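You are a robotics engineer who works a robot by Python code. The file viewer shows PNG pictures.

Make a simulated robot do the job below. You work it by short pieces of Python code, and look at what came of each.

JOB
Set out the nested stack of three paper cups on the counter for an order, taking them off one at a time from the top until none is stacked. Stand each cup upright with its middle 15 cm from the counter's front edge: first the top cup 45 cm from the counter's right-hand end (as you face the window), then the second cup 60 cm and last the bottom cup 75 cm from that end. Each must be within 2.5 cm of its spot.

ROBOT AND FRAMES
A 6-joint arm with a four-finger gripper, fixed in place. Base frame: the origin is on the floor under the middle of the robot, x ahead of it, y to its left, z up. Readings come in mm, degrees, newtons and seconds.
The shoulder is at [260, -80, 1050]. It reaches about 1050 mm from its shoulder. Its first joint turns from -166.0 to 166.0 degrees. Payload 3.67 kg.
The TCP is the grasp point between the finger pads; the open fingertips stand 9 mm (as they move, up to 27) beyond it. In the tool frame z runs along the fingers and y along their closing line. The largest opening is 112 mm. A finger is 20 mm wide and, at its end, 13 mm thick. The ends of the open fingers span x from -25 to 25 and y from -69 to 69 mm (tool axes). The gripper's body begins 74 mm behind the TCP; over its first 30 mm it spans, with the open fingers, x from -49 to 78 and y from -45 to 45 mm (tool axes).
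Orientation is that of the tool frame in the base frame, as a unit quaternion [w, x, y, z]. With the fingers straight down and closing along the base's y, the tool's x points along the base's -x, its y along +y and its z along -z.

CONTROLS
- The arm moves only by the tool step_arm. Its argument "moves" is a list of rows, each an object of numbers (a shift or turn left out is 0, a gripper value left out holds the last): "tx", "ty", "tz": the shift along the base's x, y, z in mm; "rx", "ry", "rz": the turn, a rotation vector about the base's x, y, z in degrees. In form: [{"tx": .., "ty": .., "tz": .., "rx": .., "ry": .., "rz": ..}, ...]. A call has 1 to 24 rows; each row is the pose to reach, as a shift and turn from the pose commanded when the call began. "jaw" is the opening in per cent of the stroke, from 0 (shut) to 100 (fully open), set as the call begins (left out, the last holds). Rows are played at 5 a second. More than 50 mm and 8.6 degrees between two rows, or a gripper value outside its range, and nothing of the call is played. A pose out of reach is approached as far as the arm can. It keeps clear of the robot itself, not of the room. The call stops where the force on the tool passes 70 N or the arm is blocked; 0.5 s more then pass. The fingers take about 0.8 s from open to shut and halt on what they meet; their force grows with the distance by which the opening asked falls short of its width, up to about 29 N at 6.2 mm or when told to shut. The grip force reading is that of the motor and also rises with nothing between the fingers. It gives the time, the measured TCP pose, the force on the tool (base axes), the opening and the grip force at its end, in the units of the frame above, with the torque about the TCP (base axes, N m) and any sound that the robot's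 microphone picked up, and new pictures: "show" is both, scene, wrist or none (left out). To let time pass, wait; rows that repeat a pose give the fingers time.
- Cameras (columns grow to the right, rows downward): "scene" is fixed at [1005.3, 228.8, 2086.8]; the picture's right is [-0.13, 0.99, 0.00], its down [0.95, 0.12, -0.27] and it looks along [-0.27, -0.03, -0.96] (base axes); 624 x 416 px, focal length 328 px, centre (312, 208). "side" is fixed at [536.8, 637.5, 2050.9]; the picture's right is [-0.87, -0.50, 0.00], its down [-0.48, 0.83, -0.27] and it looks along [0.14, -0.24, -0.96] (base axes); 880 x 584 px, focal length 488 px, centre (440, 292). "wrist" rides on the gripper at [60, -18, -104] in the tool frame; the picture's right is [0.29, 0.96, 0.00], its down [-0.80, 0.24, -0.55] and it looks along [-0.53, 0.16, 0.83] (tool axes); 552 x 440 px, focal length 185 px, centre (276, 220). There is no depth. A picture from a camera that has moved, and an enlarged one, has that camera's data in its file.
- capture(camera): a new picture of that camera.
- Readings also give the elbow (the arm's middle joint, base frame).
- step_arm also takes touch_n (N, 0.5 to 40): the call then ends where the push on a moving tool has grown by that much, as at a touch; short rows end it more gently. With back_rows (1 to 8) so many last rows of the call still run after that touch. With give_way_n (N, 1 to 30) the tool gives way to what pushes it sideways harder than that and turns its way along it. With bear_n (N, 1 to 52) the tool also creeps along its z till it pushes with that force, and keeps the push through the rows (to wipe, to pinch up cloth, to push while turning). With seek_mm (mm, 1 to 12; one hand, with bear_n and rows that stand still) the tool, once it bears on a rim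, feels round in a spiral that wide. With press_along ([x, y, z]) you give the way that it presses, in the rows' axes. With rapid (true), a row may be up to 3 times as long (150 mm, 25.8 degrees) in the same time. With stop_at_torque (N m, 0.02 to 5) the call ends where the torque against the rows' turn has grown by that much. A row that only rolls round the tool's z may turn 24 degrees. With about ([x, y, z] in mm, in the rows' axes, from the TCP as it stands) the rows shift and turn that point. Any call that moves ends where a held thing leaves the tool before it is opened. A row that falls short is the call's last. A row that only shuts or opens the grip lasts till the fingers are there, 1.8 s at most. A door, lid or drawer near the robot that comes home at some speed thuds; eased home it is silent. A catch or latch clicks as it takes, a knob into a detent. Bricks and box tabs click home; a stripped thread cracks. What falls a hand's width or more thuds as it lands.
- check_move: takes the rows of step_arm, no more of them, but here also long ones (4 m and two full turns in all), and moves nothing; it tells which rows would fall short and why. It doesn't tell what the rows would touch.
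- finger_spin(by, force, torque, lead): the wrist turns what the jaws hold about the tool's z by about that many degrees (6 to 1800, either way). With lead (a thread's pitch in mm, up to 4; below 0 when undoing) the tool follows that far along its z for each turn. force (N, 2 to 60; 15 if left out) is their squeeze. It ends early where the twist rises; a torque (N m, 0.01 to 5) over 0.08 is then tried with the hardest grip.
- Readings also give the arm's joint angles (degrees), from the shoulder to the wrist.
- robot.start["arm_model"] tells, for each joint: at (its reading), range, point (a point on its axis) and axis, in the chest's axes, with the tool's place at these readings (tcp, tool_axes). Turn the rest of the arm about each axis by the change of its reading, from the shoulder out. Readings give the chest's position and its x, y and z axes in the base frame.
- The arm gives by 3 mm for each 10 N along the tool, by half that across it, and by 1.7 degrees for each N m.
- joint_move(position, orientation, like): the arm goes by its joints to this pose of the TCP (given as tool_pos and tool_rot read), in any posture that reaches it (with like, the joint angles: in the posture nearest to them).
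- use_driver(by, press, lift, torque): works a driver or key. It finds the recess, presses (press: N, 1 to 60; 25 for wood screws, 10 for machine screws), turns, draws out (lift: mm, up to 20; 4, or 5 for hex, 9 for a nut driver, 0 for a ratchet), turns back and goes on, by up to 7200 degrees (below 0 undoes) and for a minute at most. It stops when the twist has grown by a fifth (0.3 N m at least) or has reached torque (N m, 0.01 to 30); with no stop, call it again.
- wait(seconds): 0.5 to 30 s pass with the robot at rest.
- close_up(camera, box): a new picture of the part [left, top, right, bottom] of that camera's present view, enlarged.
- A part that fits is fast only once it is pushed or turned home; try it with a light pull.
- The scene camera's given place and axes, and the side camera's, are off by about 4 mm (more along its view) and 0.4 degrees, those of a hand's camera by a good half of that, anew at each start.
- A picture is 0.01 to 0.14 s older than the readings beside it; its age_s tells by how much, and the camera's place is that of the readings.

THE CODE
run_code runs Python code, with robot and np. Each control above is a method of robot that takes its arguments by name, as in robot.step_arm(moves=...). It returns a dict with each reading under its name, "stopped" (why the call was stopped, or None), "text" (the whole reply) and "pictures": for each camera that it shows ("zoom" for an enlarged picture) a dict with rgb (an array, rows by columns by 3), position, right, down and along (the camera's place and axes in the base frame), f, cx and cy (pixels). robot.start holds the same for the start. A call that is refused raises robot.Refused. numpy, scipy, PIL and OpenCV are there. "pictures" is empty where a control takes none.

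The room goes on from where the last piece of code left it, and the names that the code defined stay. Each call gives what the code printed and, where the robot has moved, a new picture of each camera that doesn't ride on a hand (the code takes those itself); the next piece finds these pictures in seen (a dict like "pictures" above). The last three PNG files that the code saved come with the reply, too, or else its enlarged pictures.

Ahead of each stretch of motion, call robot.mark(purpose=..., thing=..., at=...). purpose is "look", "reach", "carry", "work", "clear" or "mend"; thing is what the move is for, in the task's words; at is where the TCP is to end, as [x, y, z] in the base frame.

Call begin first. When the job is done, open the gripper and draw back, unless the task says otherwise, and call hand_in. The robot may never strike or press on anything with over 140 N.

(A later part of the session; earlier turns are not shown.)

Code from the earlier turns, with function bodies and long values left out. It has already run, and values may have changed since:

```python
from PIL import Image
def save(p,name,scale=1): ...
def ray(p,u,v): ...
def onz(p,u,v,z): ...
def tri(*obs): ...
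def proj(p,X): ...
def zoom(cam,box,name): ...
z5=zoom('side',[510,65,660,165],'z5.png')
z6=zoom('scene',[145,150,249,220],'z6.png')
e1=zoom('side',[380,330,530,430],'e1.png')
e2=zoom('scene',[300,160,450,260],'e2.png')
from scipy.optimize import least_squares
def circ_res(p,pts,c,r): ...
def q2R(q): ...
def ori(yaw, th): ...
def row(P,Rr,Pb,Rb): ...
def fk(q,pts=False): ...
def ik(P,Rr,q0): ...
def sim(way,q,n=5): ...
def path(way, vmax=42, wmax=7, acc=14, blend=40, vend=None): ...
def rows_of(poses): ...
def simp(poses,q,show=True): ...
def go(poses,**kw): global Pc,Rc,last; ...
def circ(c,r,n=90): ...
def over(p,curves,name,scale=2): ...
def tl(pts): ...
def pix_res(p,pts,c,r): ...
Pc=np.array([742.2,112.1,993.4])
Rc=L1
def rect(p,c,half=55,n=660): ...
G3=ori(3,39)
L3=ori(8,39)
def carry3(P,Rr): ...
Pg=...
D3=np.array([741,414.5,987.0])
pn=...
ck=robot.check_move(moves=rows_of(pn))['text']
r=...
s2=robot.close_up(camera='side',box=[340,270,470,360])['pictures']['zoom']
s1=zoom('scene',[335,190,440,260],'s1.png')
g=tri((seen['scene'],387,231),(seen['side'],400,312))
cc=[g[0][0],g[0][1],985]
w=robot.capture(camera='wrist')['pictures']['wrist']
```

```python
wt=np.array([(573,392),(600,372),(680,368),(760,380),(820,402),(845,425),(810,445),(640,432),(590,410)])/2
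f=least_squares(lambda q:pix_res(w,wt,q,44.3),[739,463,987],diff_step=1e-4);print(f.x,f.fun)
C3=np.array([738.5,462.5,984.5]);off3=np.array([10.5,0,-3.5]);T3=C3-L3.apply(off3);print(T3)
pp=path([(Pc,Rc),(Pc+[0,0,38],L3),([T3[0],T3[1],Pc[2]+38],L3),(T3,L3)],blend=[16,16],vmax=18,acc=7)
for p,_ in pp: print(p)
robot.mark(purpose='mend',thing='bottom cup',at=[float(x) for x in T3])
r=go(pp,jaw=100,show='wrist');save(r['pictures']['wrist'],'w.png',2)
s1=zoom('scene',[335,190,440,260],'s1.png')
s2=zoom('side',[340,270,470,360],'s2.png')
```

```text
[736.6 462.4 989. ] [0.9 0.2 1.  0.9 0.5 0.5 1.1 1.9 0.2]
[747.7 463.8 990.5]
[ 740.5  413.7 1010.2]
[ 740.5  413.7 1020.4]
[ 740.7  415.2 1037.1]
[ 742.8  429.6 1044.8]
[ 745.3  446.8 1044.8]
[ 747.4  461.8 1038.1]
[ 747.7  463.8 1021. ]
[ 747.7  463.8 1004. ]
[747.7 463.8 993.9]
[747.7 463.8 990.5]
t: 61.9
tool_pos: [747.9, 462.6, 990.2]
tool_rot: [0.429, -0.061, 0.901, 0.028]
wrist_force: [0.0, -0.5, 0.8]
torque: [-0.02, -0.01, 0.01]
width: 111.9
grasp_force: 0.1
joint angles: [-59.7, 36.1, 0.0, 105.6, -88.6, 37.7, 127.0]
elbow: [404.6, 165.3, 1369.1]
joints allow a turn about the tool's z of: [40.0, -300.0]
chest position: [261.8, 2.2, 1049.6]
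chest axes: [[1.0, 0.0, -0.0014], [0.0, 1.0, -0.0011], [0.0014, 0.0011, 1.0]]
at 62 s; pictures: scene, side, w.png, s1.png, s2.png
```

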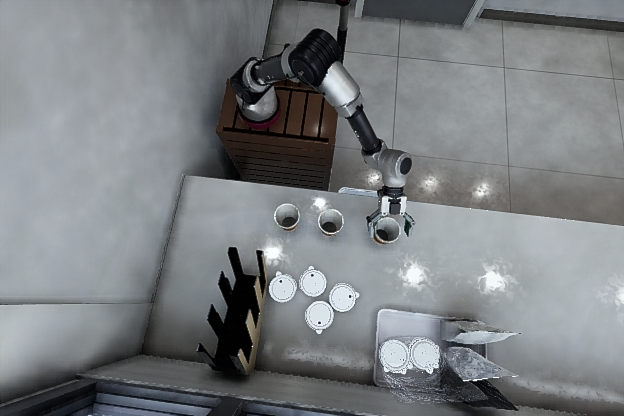

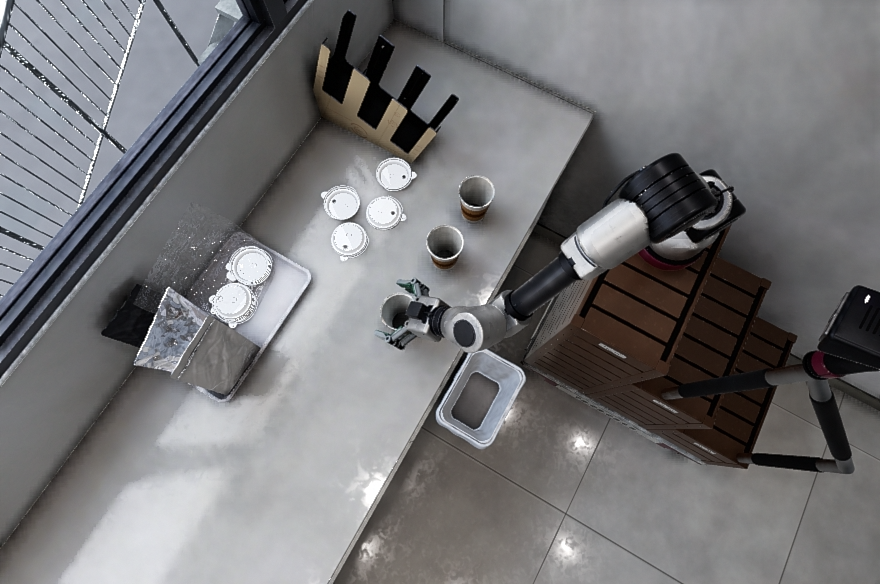

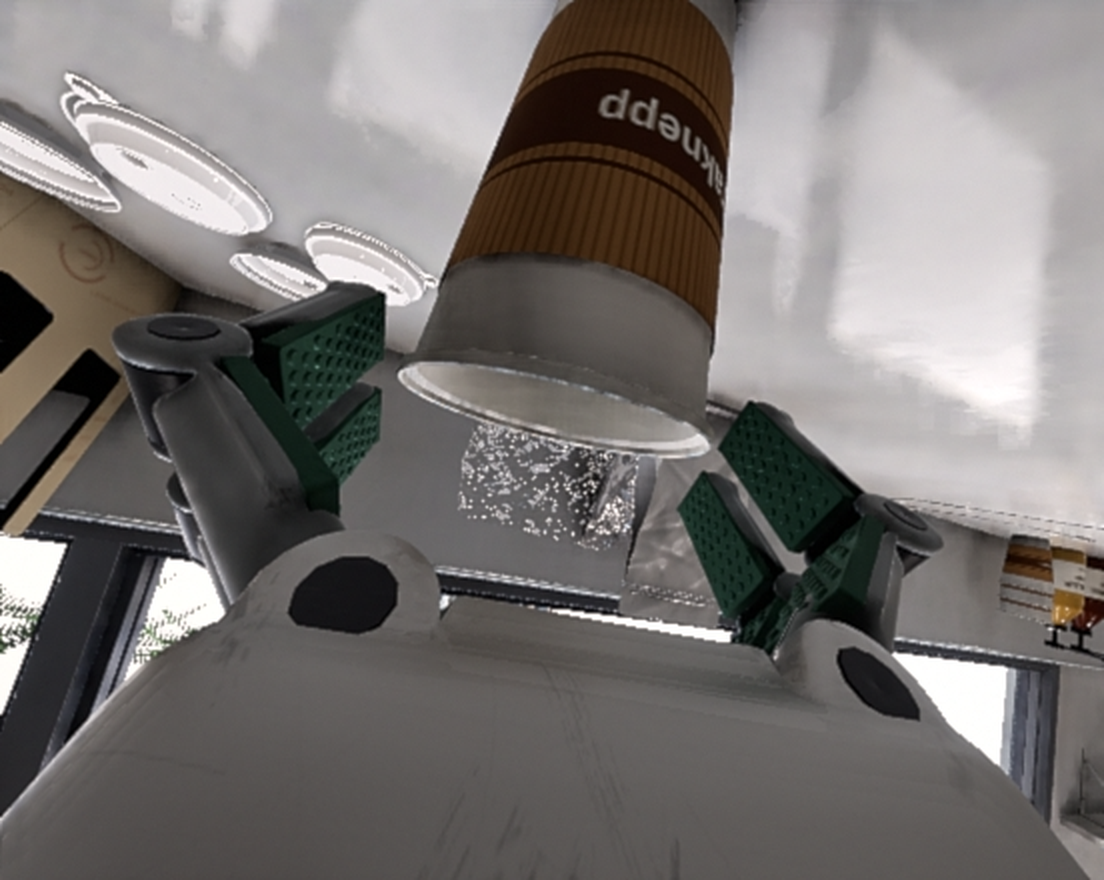

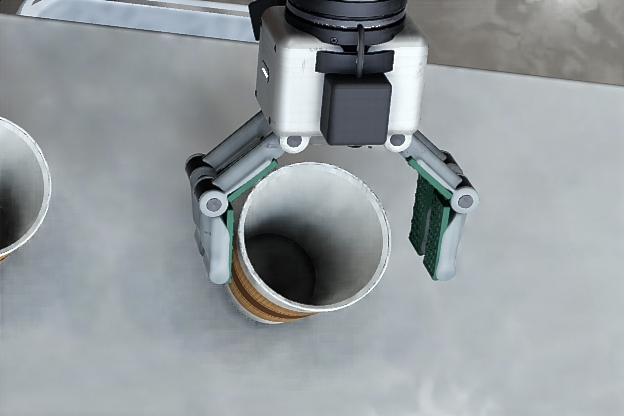

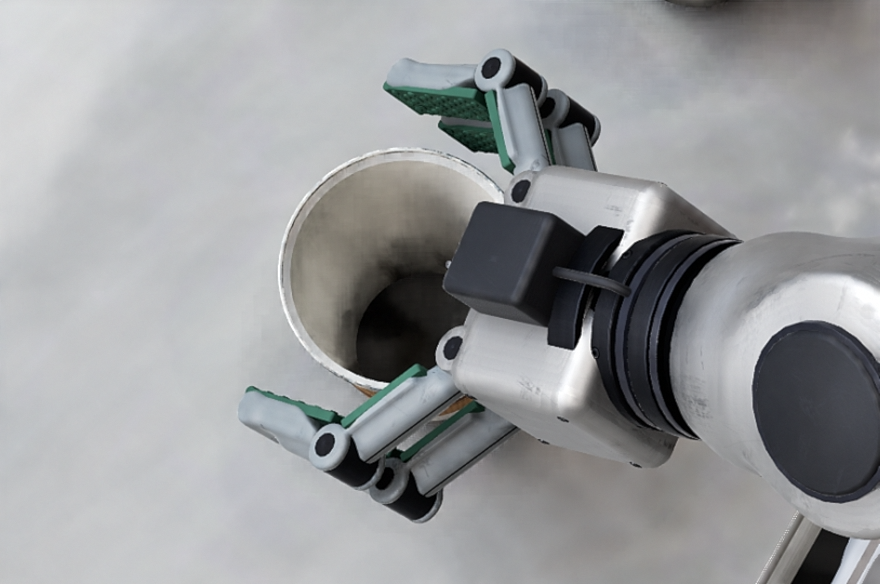

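```python
tg=Pc+[0.5,-4,0]
robot.mark(purpose='mend',thing='bottom cup',at=[float(x) for x in tg])
r=go([(tg,L3)]*5,jaw=77.5/1.12,show='wrist');save(r['pictures']['wrist'],'w.png',2)
if not(r['width']<78.5 and 0.8<r['grasp_force']<3.5):
    r=robot.wait(seconds=0.5);print(r['text'])
    w=robot.capture(camera='wrist')['pictures']['wrist'];save(w,'w.png',2)
s2=zoom('side',[340,270,470,360],'s2.png')
```

```text
t: 63.2
tool_pos: [748.8, 459.8, 989.5]
tool_rot: [0.429, -0.061, 0.901, 0.031]
wrist_force: [-0.2, -0.1, 3.5]
mean force: [0.12, -0.27, 0.43]
torque: [-0.02, 0.03, 0.01]
width: 77.4
grasp_force: 5.7
joint angles: [-59.3, 35.7, 0.0, 106.4, -89.8, 37.4, 128.1]
elbow: [403.2, 161.6, 1371.7]
joints allow a turn about the tool's z of: [40.0, -300.0]
chest position: [261.7, 2.1, 1049.6]
chest axes: [[1.0, 0.0, -0.0013], [0.0, 1.0, -0.0009], [0.0013, 0.0009, 1.0]]
t: 63.7
tool_pos: [748.7, 459.6, 989.0]
tool_rot: [0.429, -0.061, 0.901, 0.03]
wrist_force: [-0.1, -1.3, 2.2]
mean force: [-0.41, -0.45, 2.69]
torque: [-0.04, 0.01, -0.03]
width: 76.9
grasp_force: 3.2
joint angles: [-59.3, 35.8, 0.0, 106.4, -89.6, 37.5, 127.9]
elbow: [403.2, 161.6, 1371.7]
chest position: [261.7, 2.1, 1049.6]
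chest axes: [[1.0, 0.0, -0.0014], [0.0, 1.0, -0.0009], [0.0014, 0.0009, 1.0]]
at 64 s; pictures: scene, side, w.png, s2.png
```

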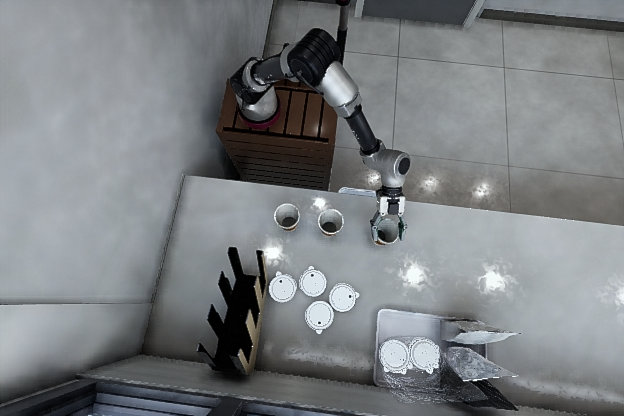

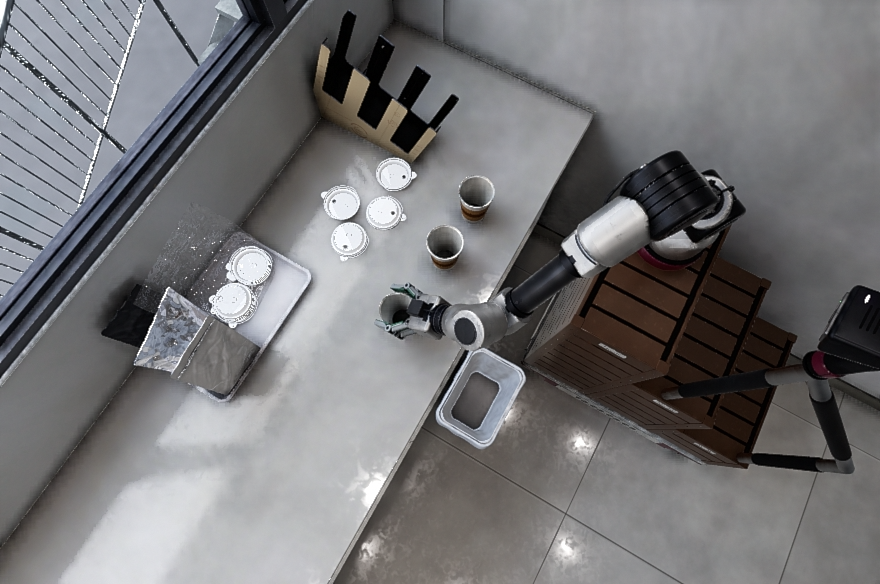

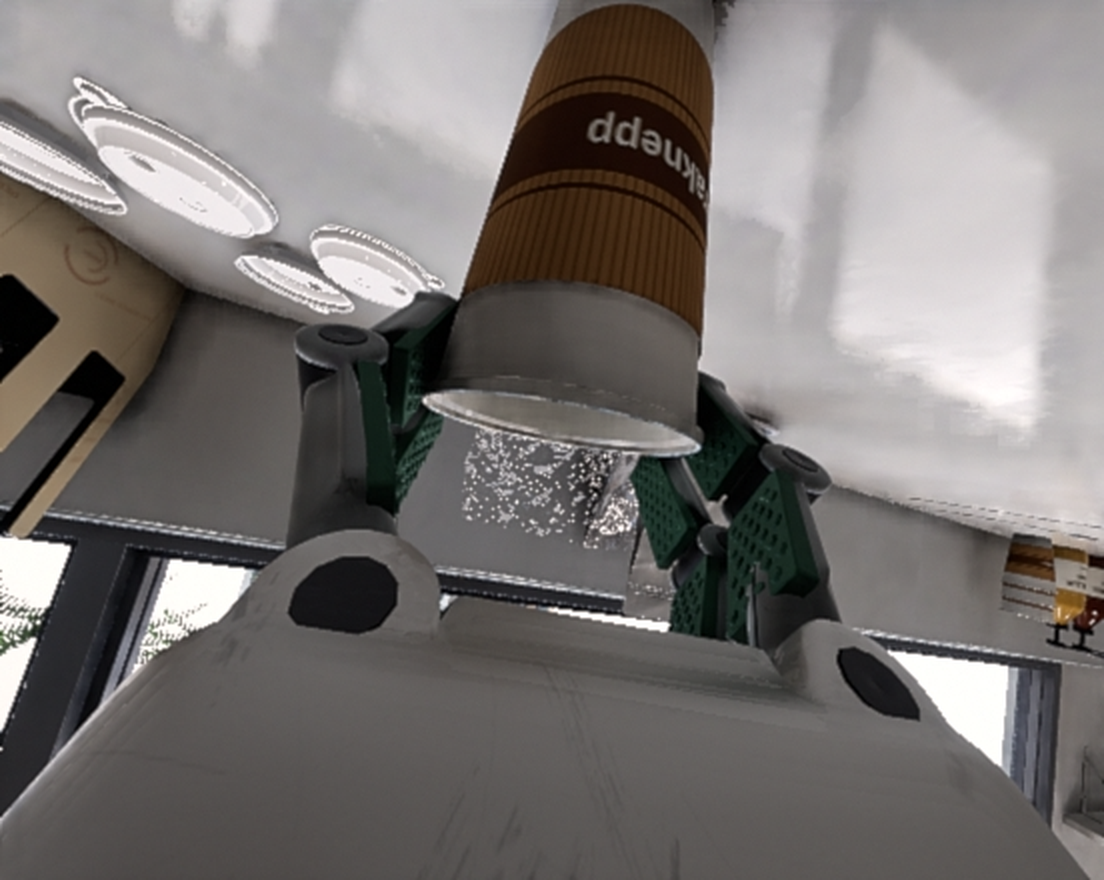

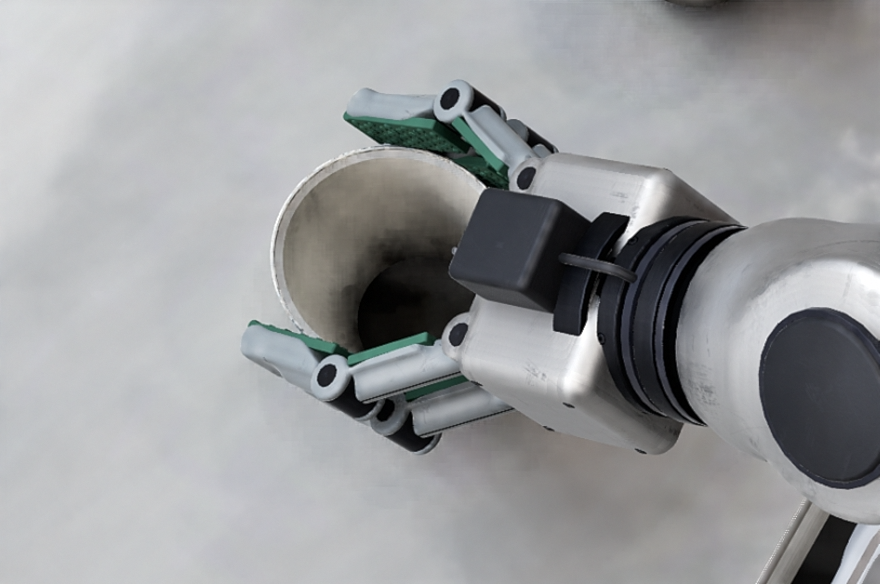

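```python
Pb=Pc.copy();D3=Pb+[-7.5,-46,0]
robot.mark(purpose='carry',thing='bottom cup',at=[float(x) for x in D3])
pp=path([(Pb,L3),(Pb+[0,0,10],L3),(D3+[0,0,10],L3),(D3+[0,0,0.5],L3)],blend=[7,7],vmax=10,acc=4)
r=go(pp,show='wrist');save(r['pictures']['wrist'],'w.png',2)
s2=zoom('side',[350,250,480,340],'s2.png')
s1=zoom('scene',[320,190,425,260],'s1.png')
```

```text
t: 65.7
tool_pos: [741.4, 414.4, 990.0]
tool_rot: [0.43, -0.061, 0.9, 0.029]
wrist_force: [-0.2, 0.1, -0.5]
torque: [0.01, 0.03, -0.02]
width: 76.9
grasp_force: 2.7
joint angles: [-56.7, 31.3, 0.0, 114.6, -96.9, 36.2, 134.4]
elbow: [398.1, 132.9, 1394.2]
joints allow a turn about the tool's z of: [30.0, -300.0]
chest position: [261.8, 2.1, 1049.6]
chest axes: [[1.0, 0.0, -0.0014], [0.0, 1.0, -0.0009], [0.0014, 0.0009, 1.0]]
at 66 s; pictures: scene, side, w.png, s2.png, s1.png
```

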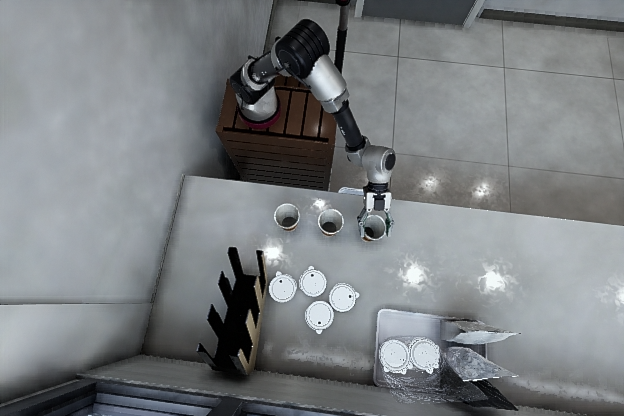

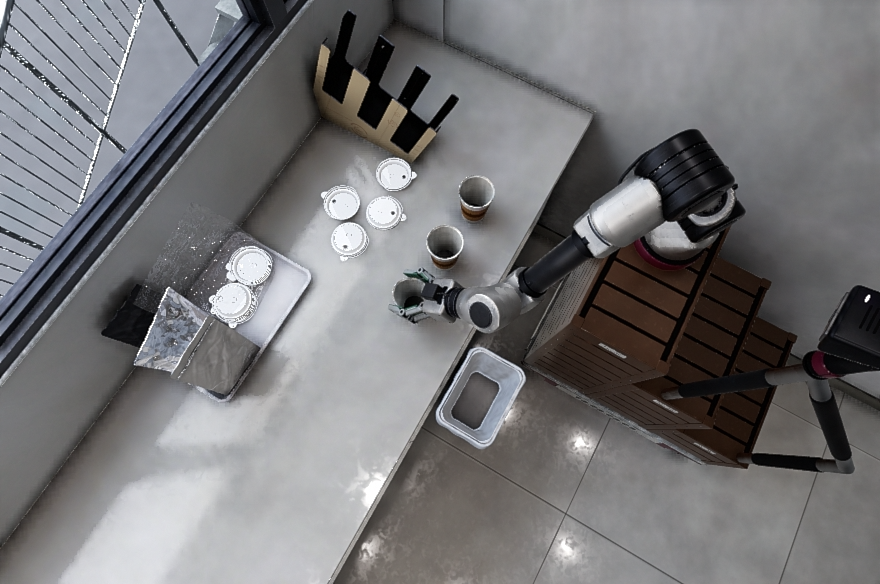

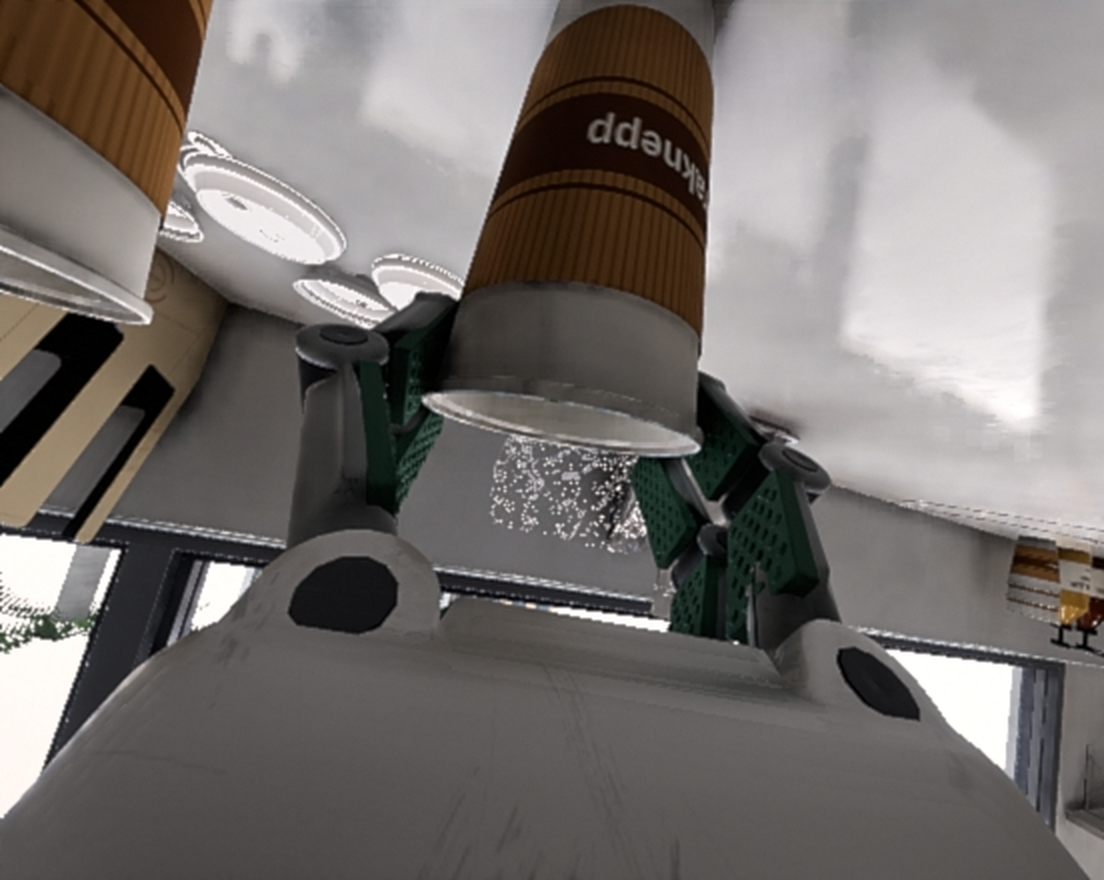

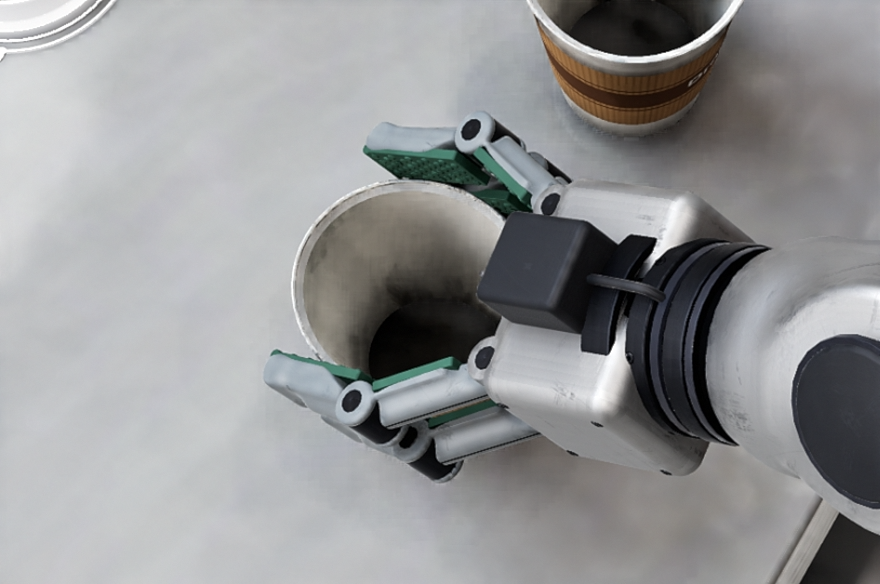

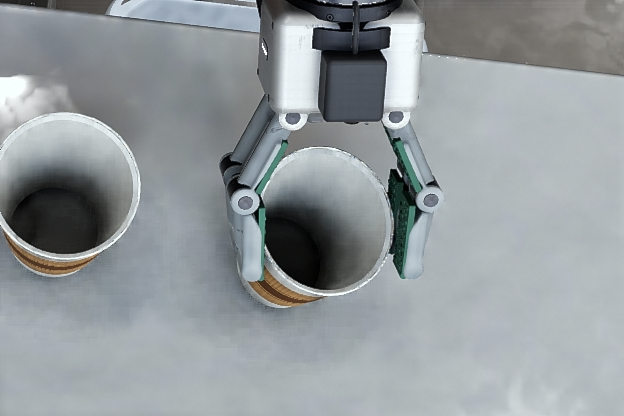

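```python
endp=Pc+[-60,-5,130]
robot.mark(purpose='clear',thing='bottom cup',at=[float(x) for x in endp])
r=go([(Pc,Rc)],jaw=100,show='wrist');save(r['pictures']['wrist'],'w.png',2)
if r['width']>108:
    r=go(path([(Pc,Rc),(Pc+[-5,0,60],L3),(endp,L3)],blend=25,vmax=30,acc=10))
s2=zoom('side',[340,160,560,340],'s2.png')
s1=zoom('scene',[255,165,405,265],'s1.png')
```

```text
t: 66.9
tool_pos: [741.5, 414.2, 990.2]
tool_rot: [0.428, -0.061, 0.901, 0.029]
wrist_force: [0.1, 0.0, -0.6]
mean force: [0.27, -0.09, -0.04]
torque: [-0.02, -0.03, -0.01]
width: 112.0
grasp_force: 0.1
joint angles: [-56.7, 31.3, 0.0, 114.6, -96.8, 36.1, 134.2]
elbow: [398.1, 132.9, 1394.2]
joints allow a turn about the tool's z of: [30.0, -300.0]
chest position: [261.8, 2.0, 1049.6]
chest axes: [[1.0, 0.0, -0.0014], [0.0, 1.0, -0.0009], [0.0014, 0.0009, 1.0]]
t: 68.8
tool_pos: [682.5, 407.0, 1120.7]
tool_rot: [0.429, -0.062, 0.901, 0.031]
wrist_force: [0.3, 0.6, 0.8]
torque: [0.04, 0.0, 0.02]
width: 112.0
grasp_force: 0.0
joint angles: [-64.7, 17.7, 0.0, 113.9, -73.9, 42.4, 112.5]
elbow: [331.8, 70.8, 1441.6]
joints allow a turn about the tool's z of: [60.0, -280.0]
chest position: [261.6, 1.9, 1049.6]
chest axes: [[1.0, 0.0, -0.0013], [0.0, 1.0, -0.0007], [0.0013, 0.0007, 1.0]]
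at 69 s; pictures: scene, side, w.png, s2.png, s1.png
```

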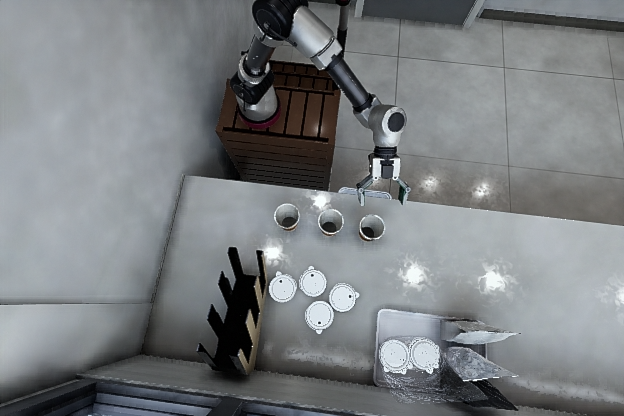

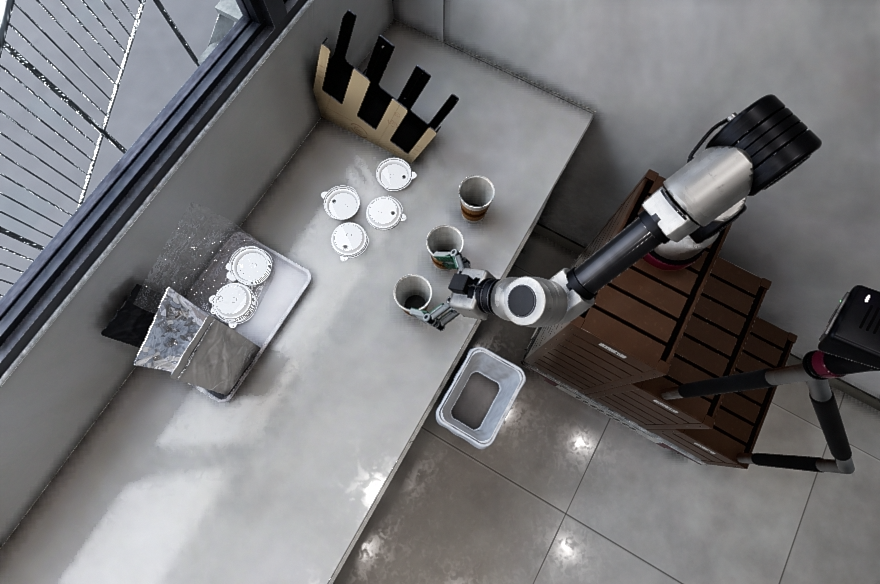

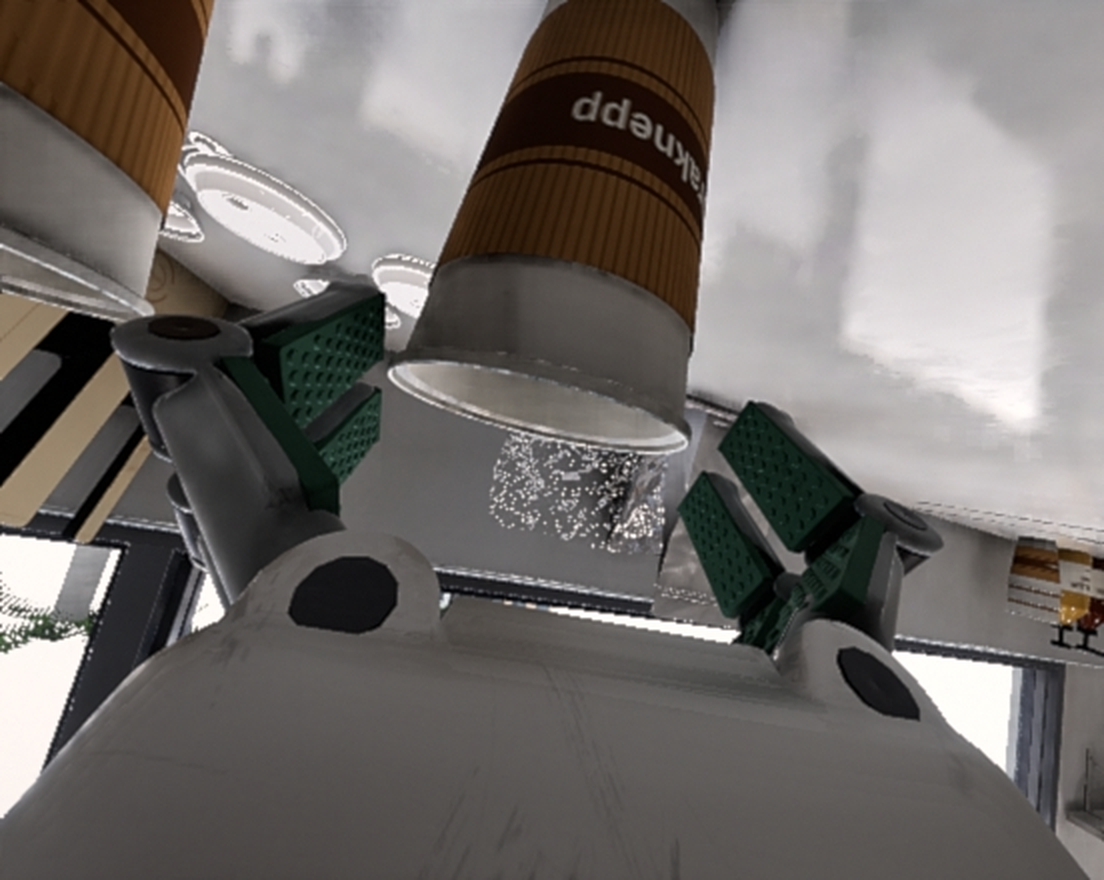

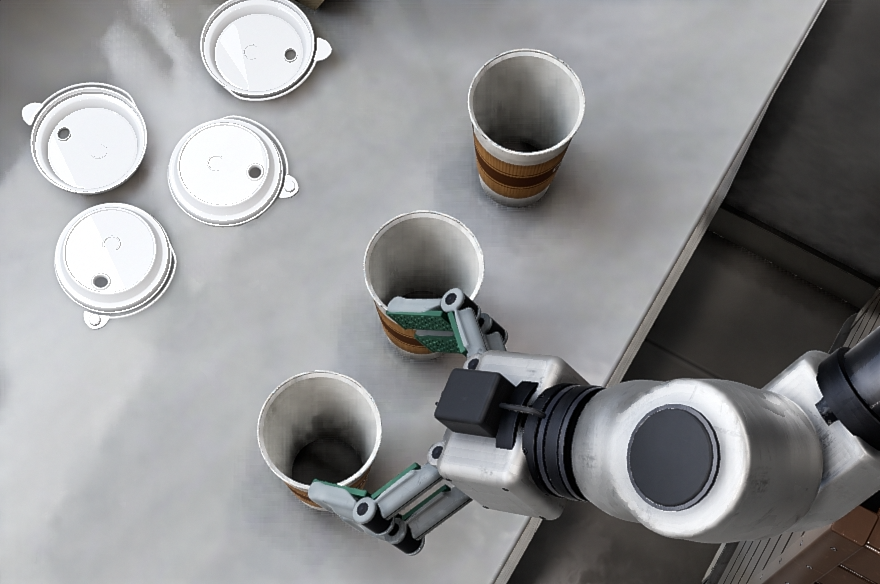

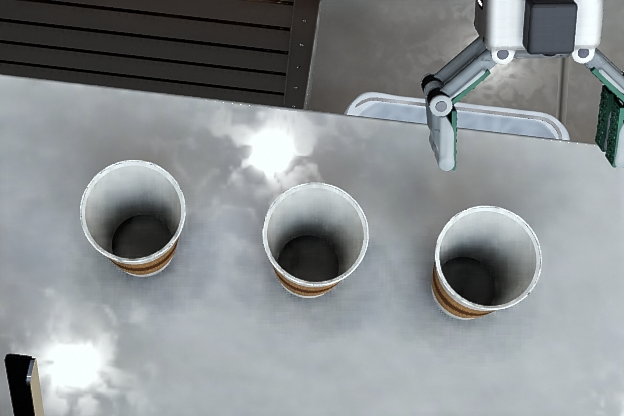

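```python
zc=853
def dist(P,A,B):
    d=(B-A)[:2];d/=np.linalg.norm(d);v=(P-A)[:2];return abs(v[0]*d[1]-v[1]*d[0]),abs(v@d)
ims=[]
for nm,p,pts,cor,wall,far in [('scene',s1,[(133,211.5),(315.5,235),(488,258.5)],(z6,239,147),(z6,227,143),(e2,623,189)),('side',s2,[(526.5,101.5),(423.5,265),(319.5,429)],(z5,495,289),(z5,505,272),(e1,210,583))]:
    for u,v in pts:
        P=onz(p,u,v,984);a=dist(P,onz(*cor,zc),onz(*far,zc));b=dist(P,onz(*wall,zc+6),onz(*far,zc))
        print(nm,P,'front %.0f  from trim %.0f  from wall %.0f'%(a[0],a[1],b[1]))
        if nm=='scene': ims.append(rect(p,P,n=440))
Image.fromarray(np.hstack(ims)).save('r.png')
```

```text
scene [734.9 106.7 984. ] front 151  from trim 447  from wall 453
scene [735.6 259.9 984. ] front 153  from trim 600  from wall 606
scene [737.4 403.4 984. ] front 155  from trim 743  from wall 749
side [736.8 110.3 984. ] front 150  from trim 444  from wall 450
side [738.9 261.8 984. ] front 151  from trim 595  from wall 601
side [741.2 404.9 984. ] front 154  from trim 738  from wall 745
at 69 s; pictures: r.png
```

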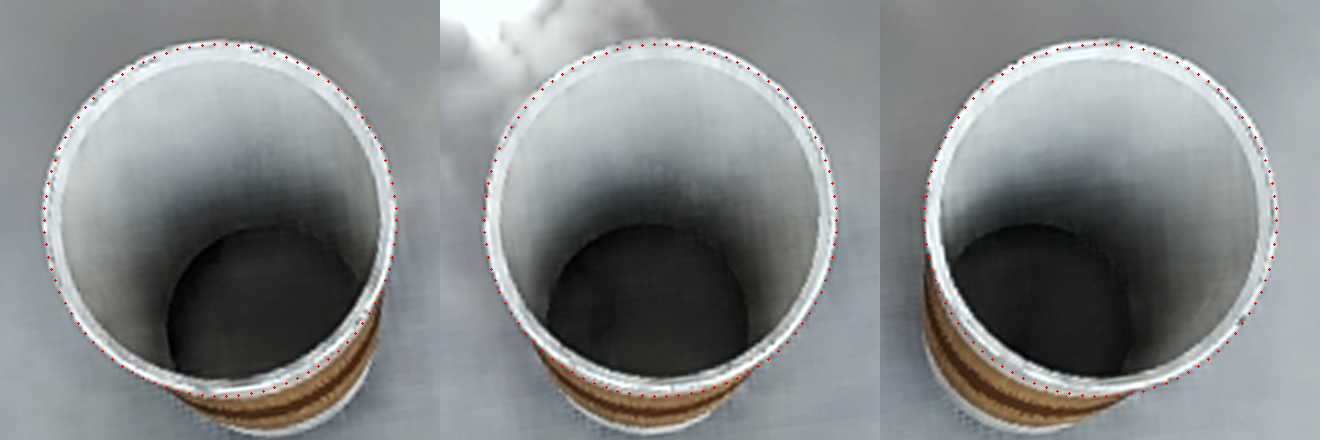

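Request:
hand_in()

```text
Handed in.
```

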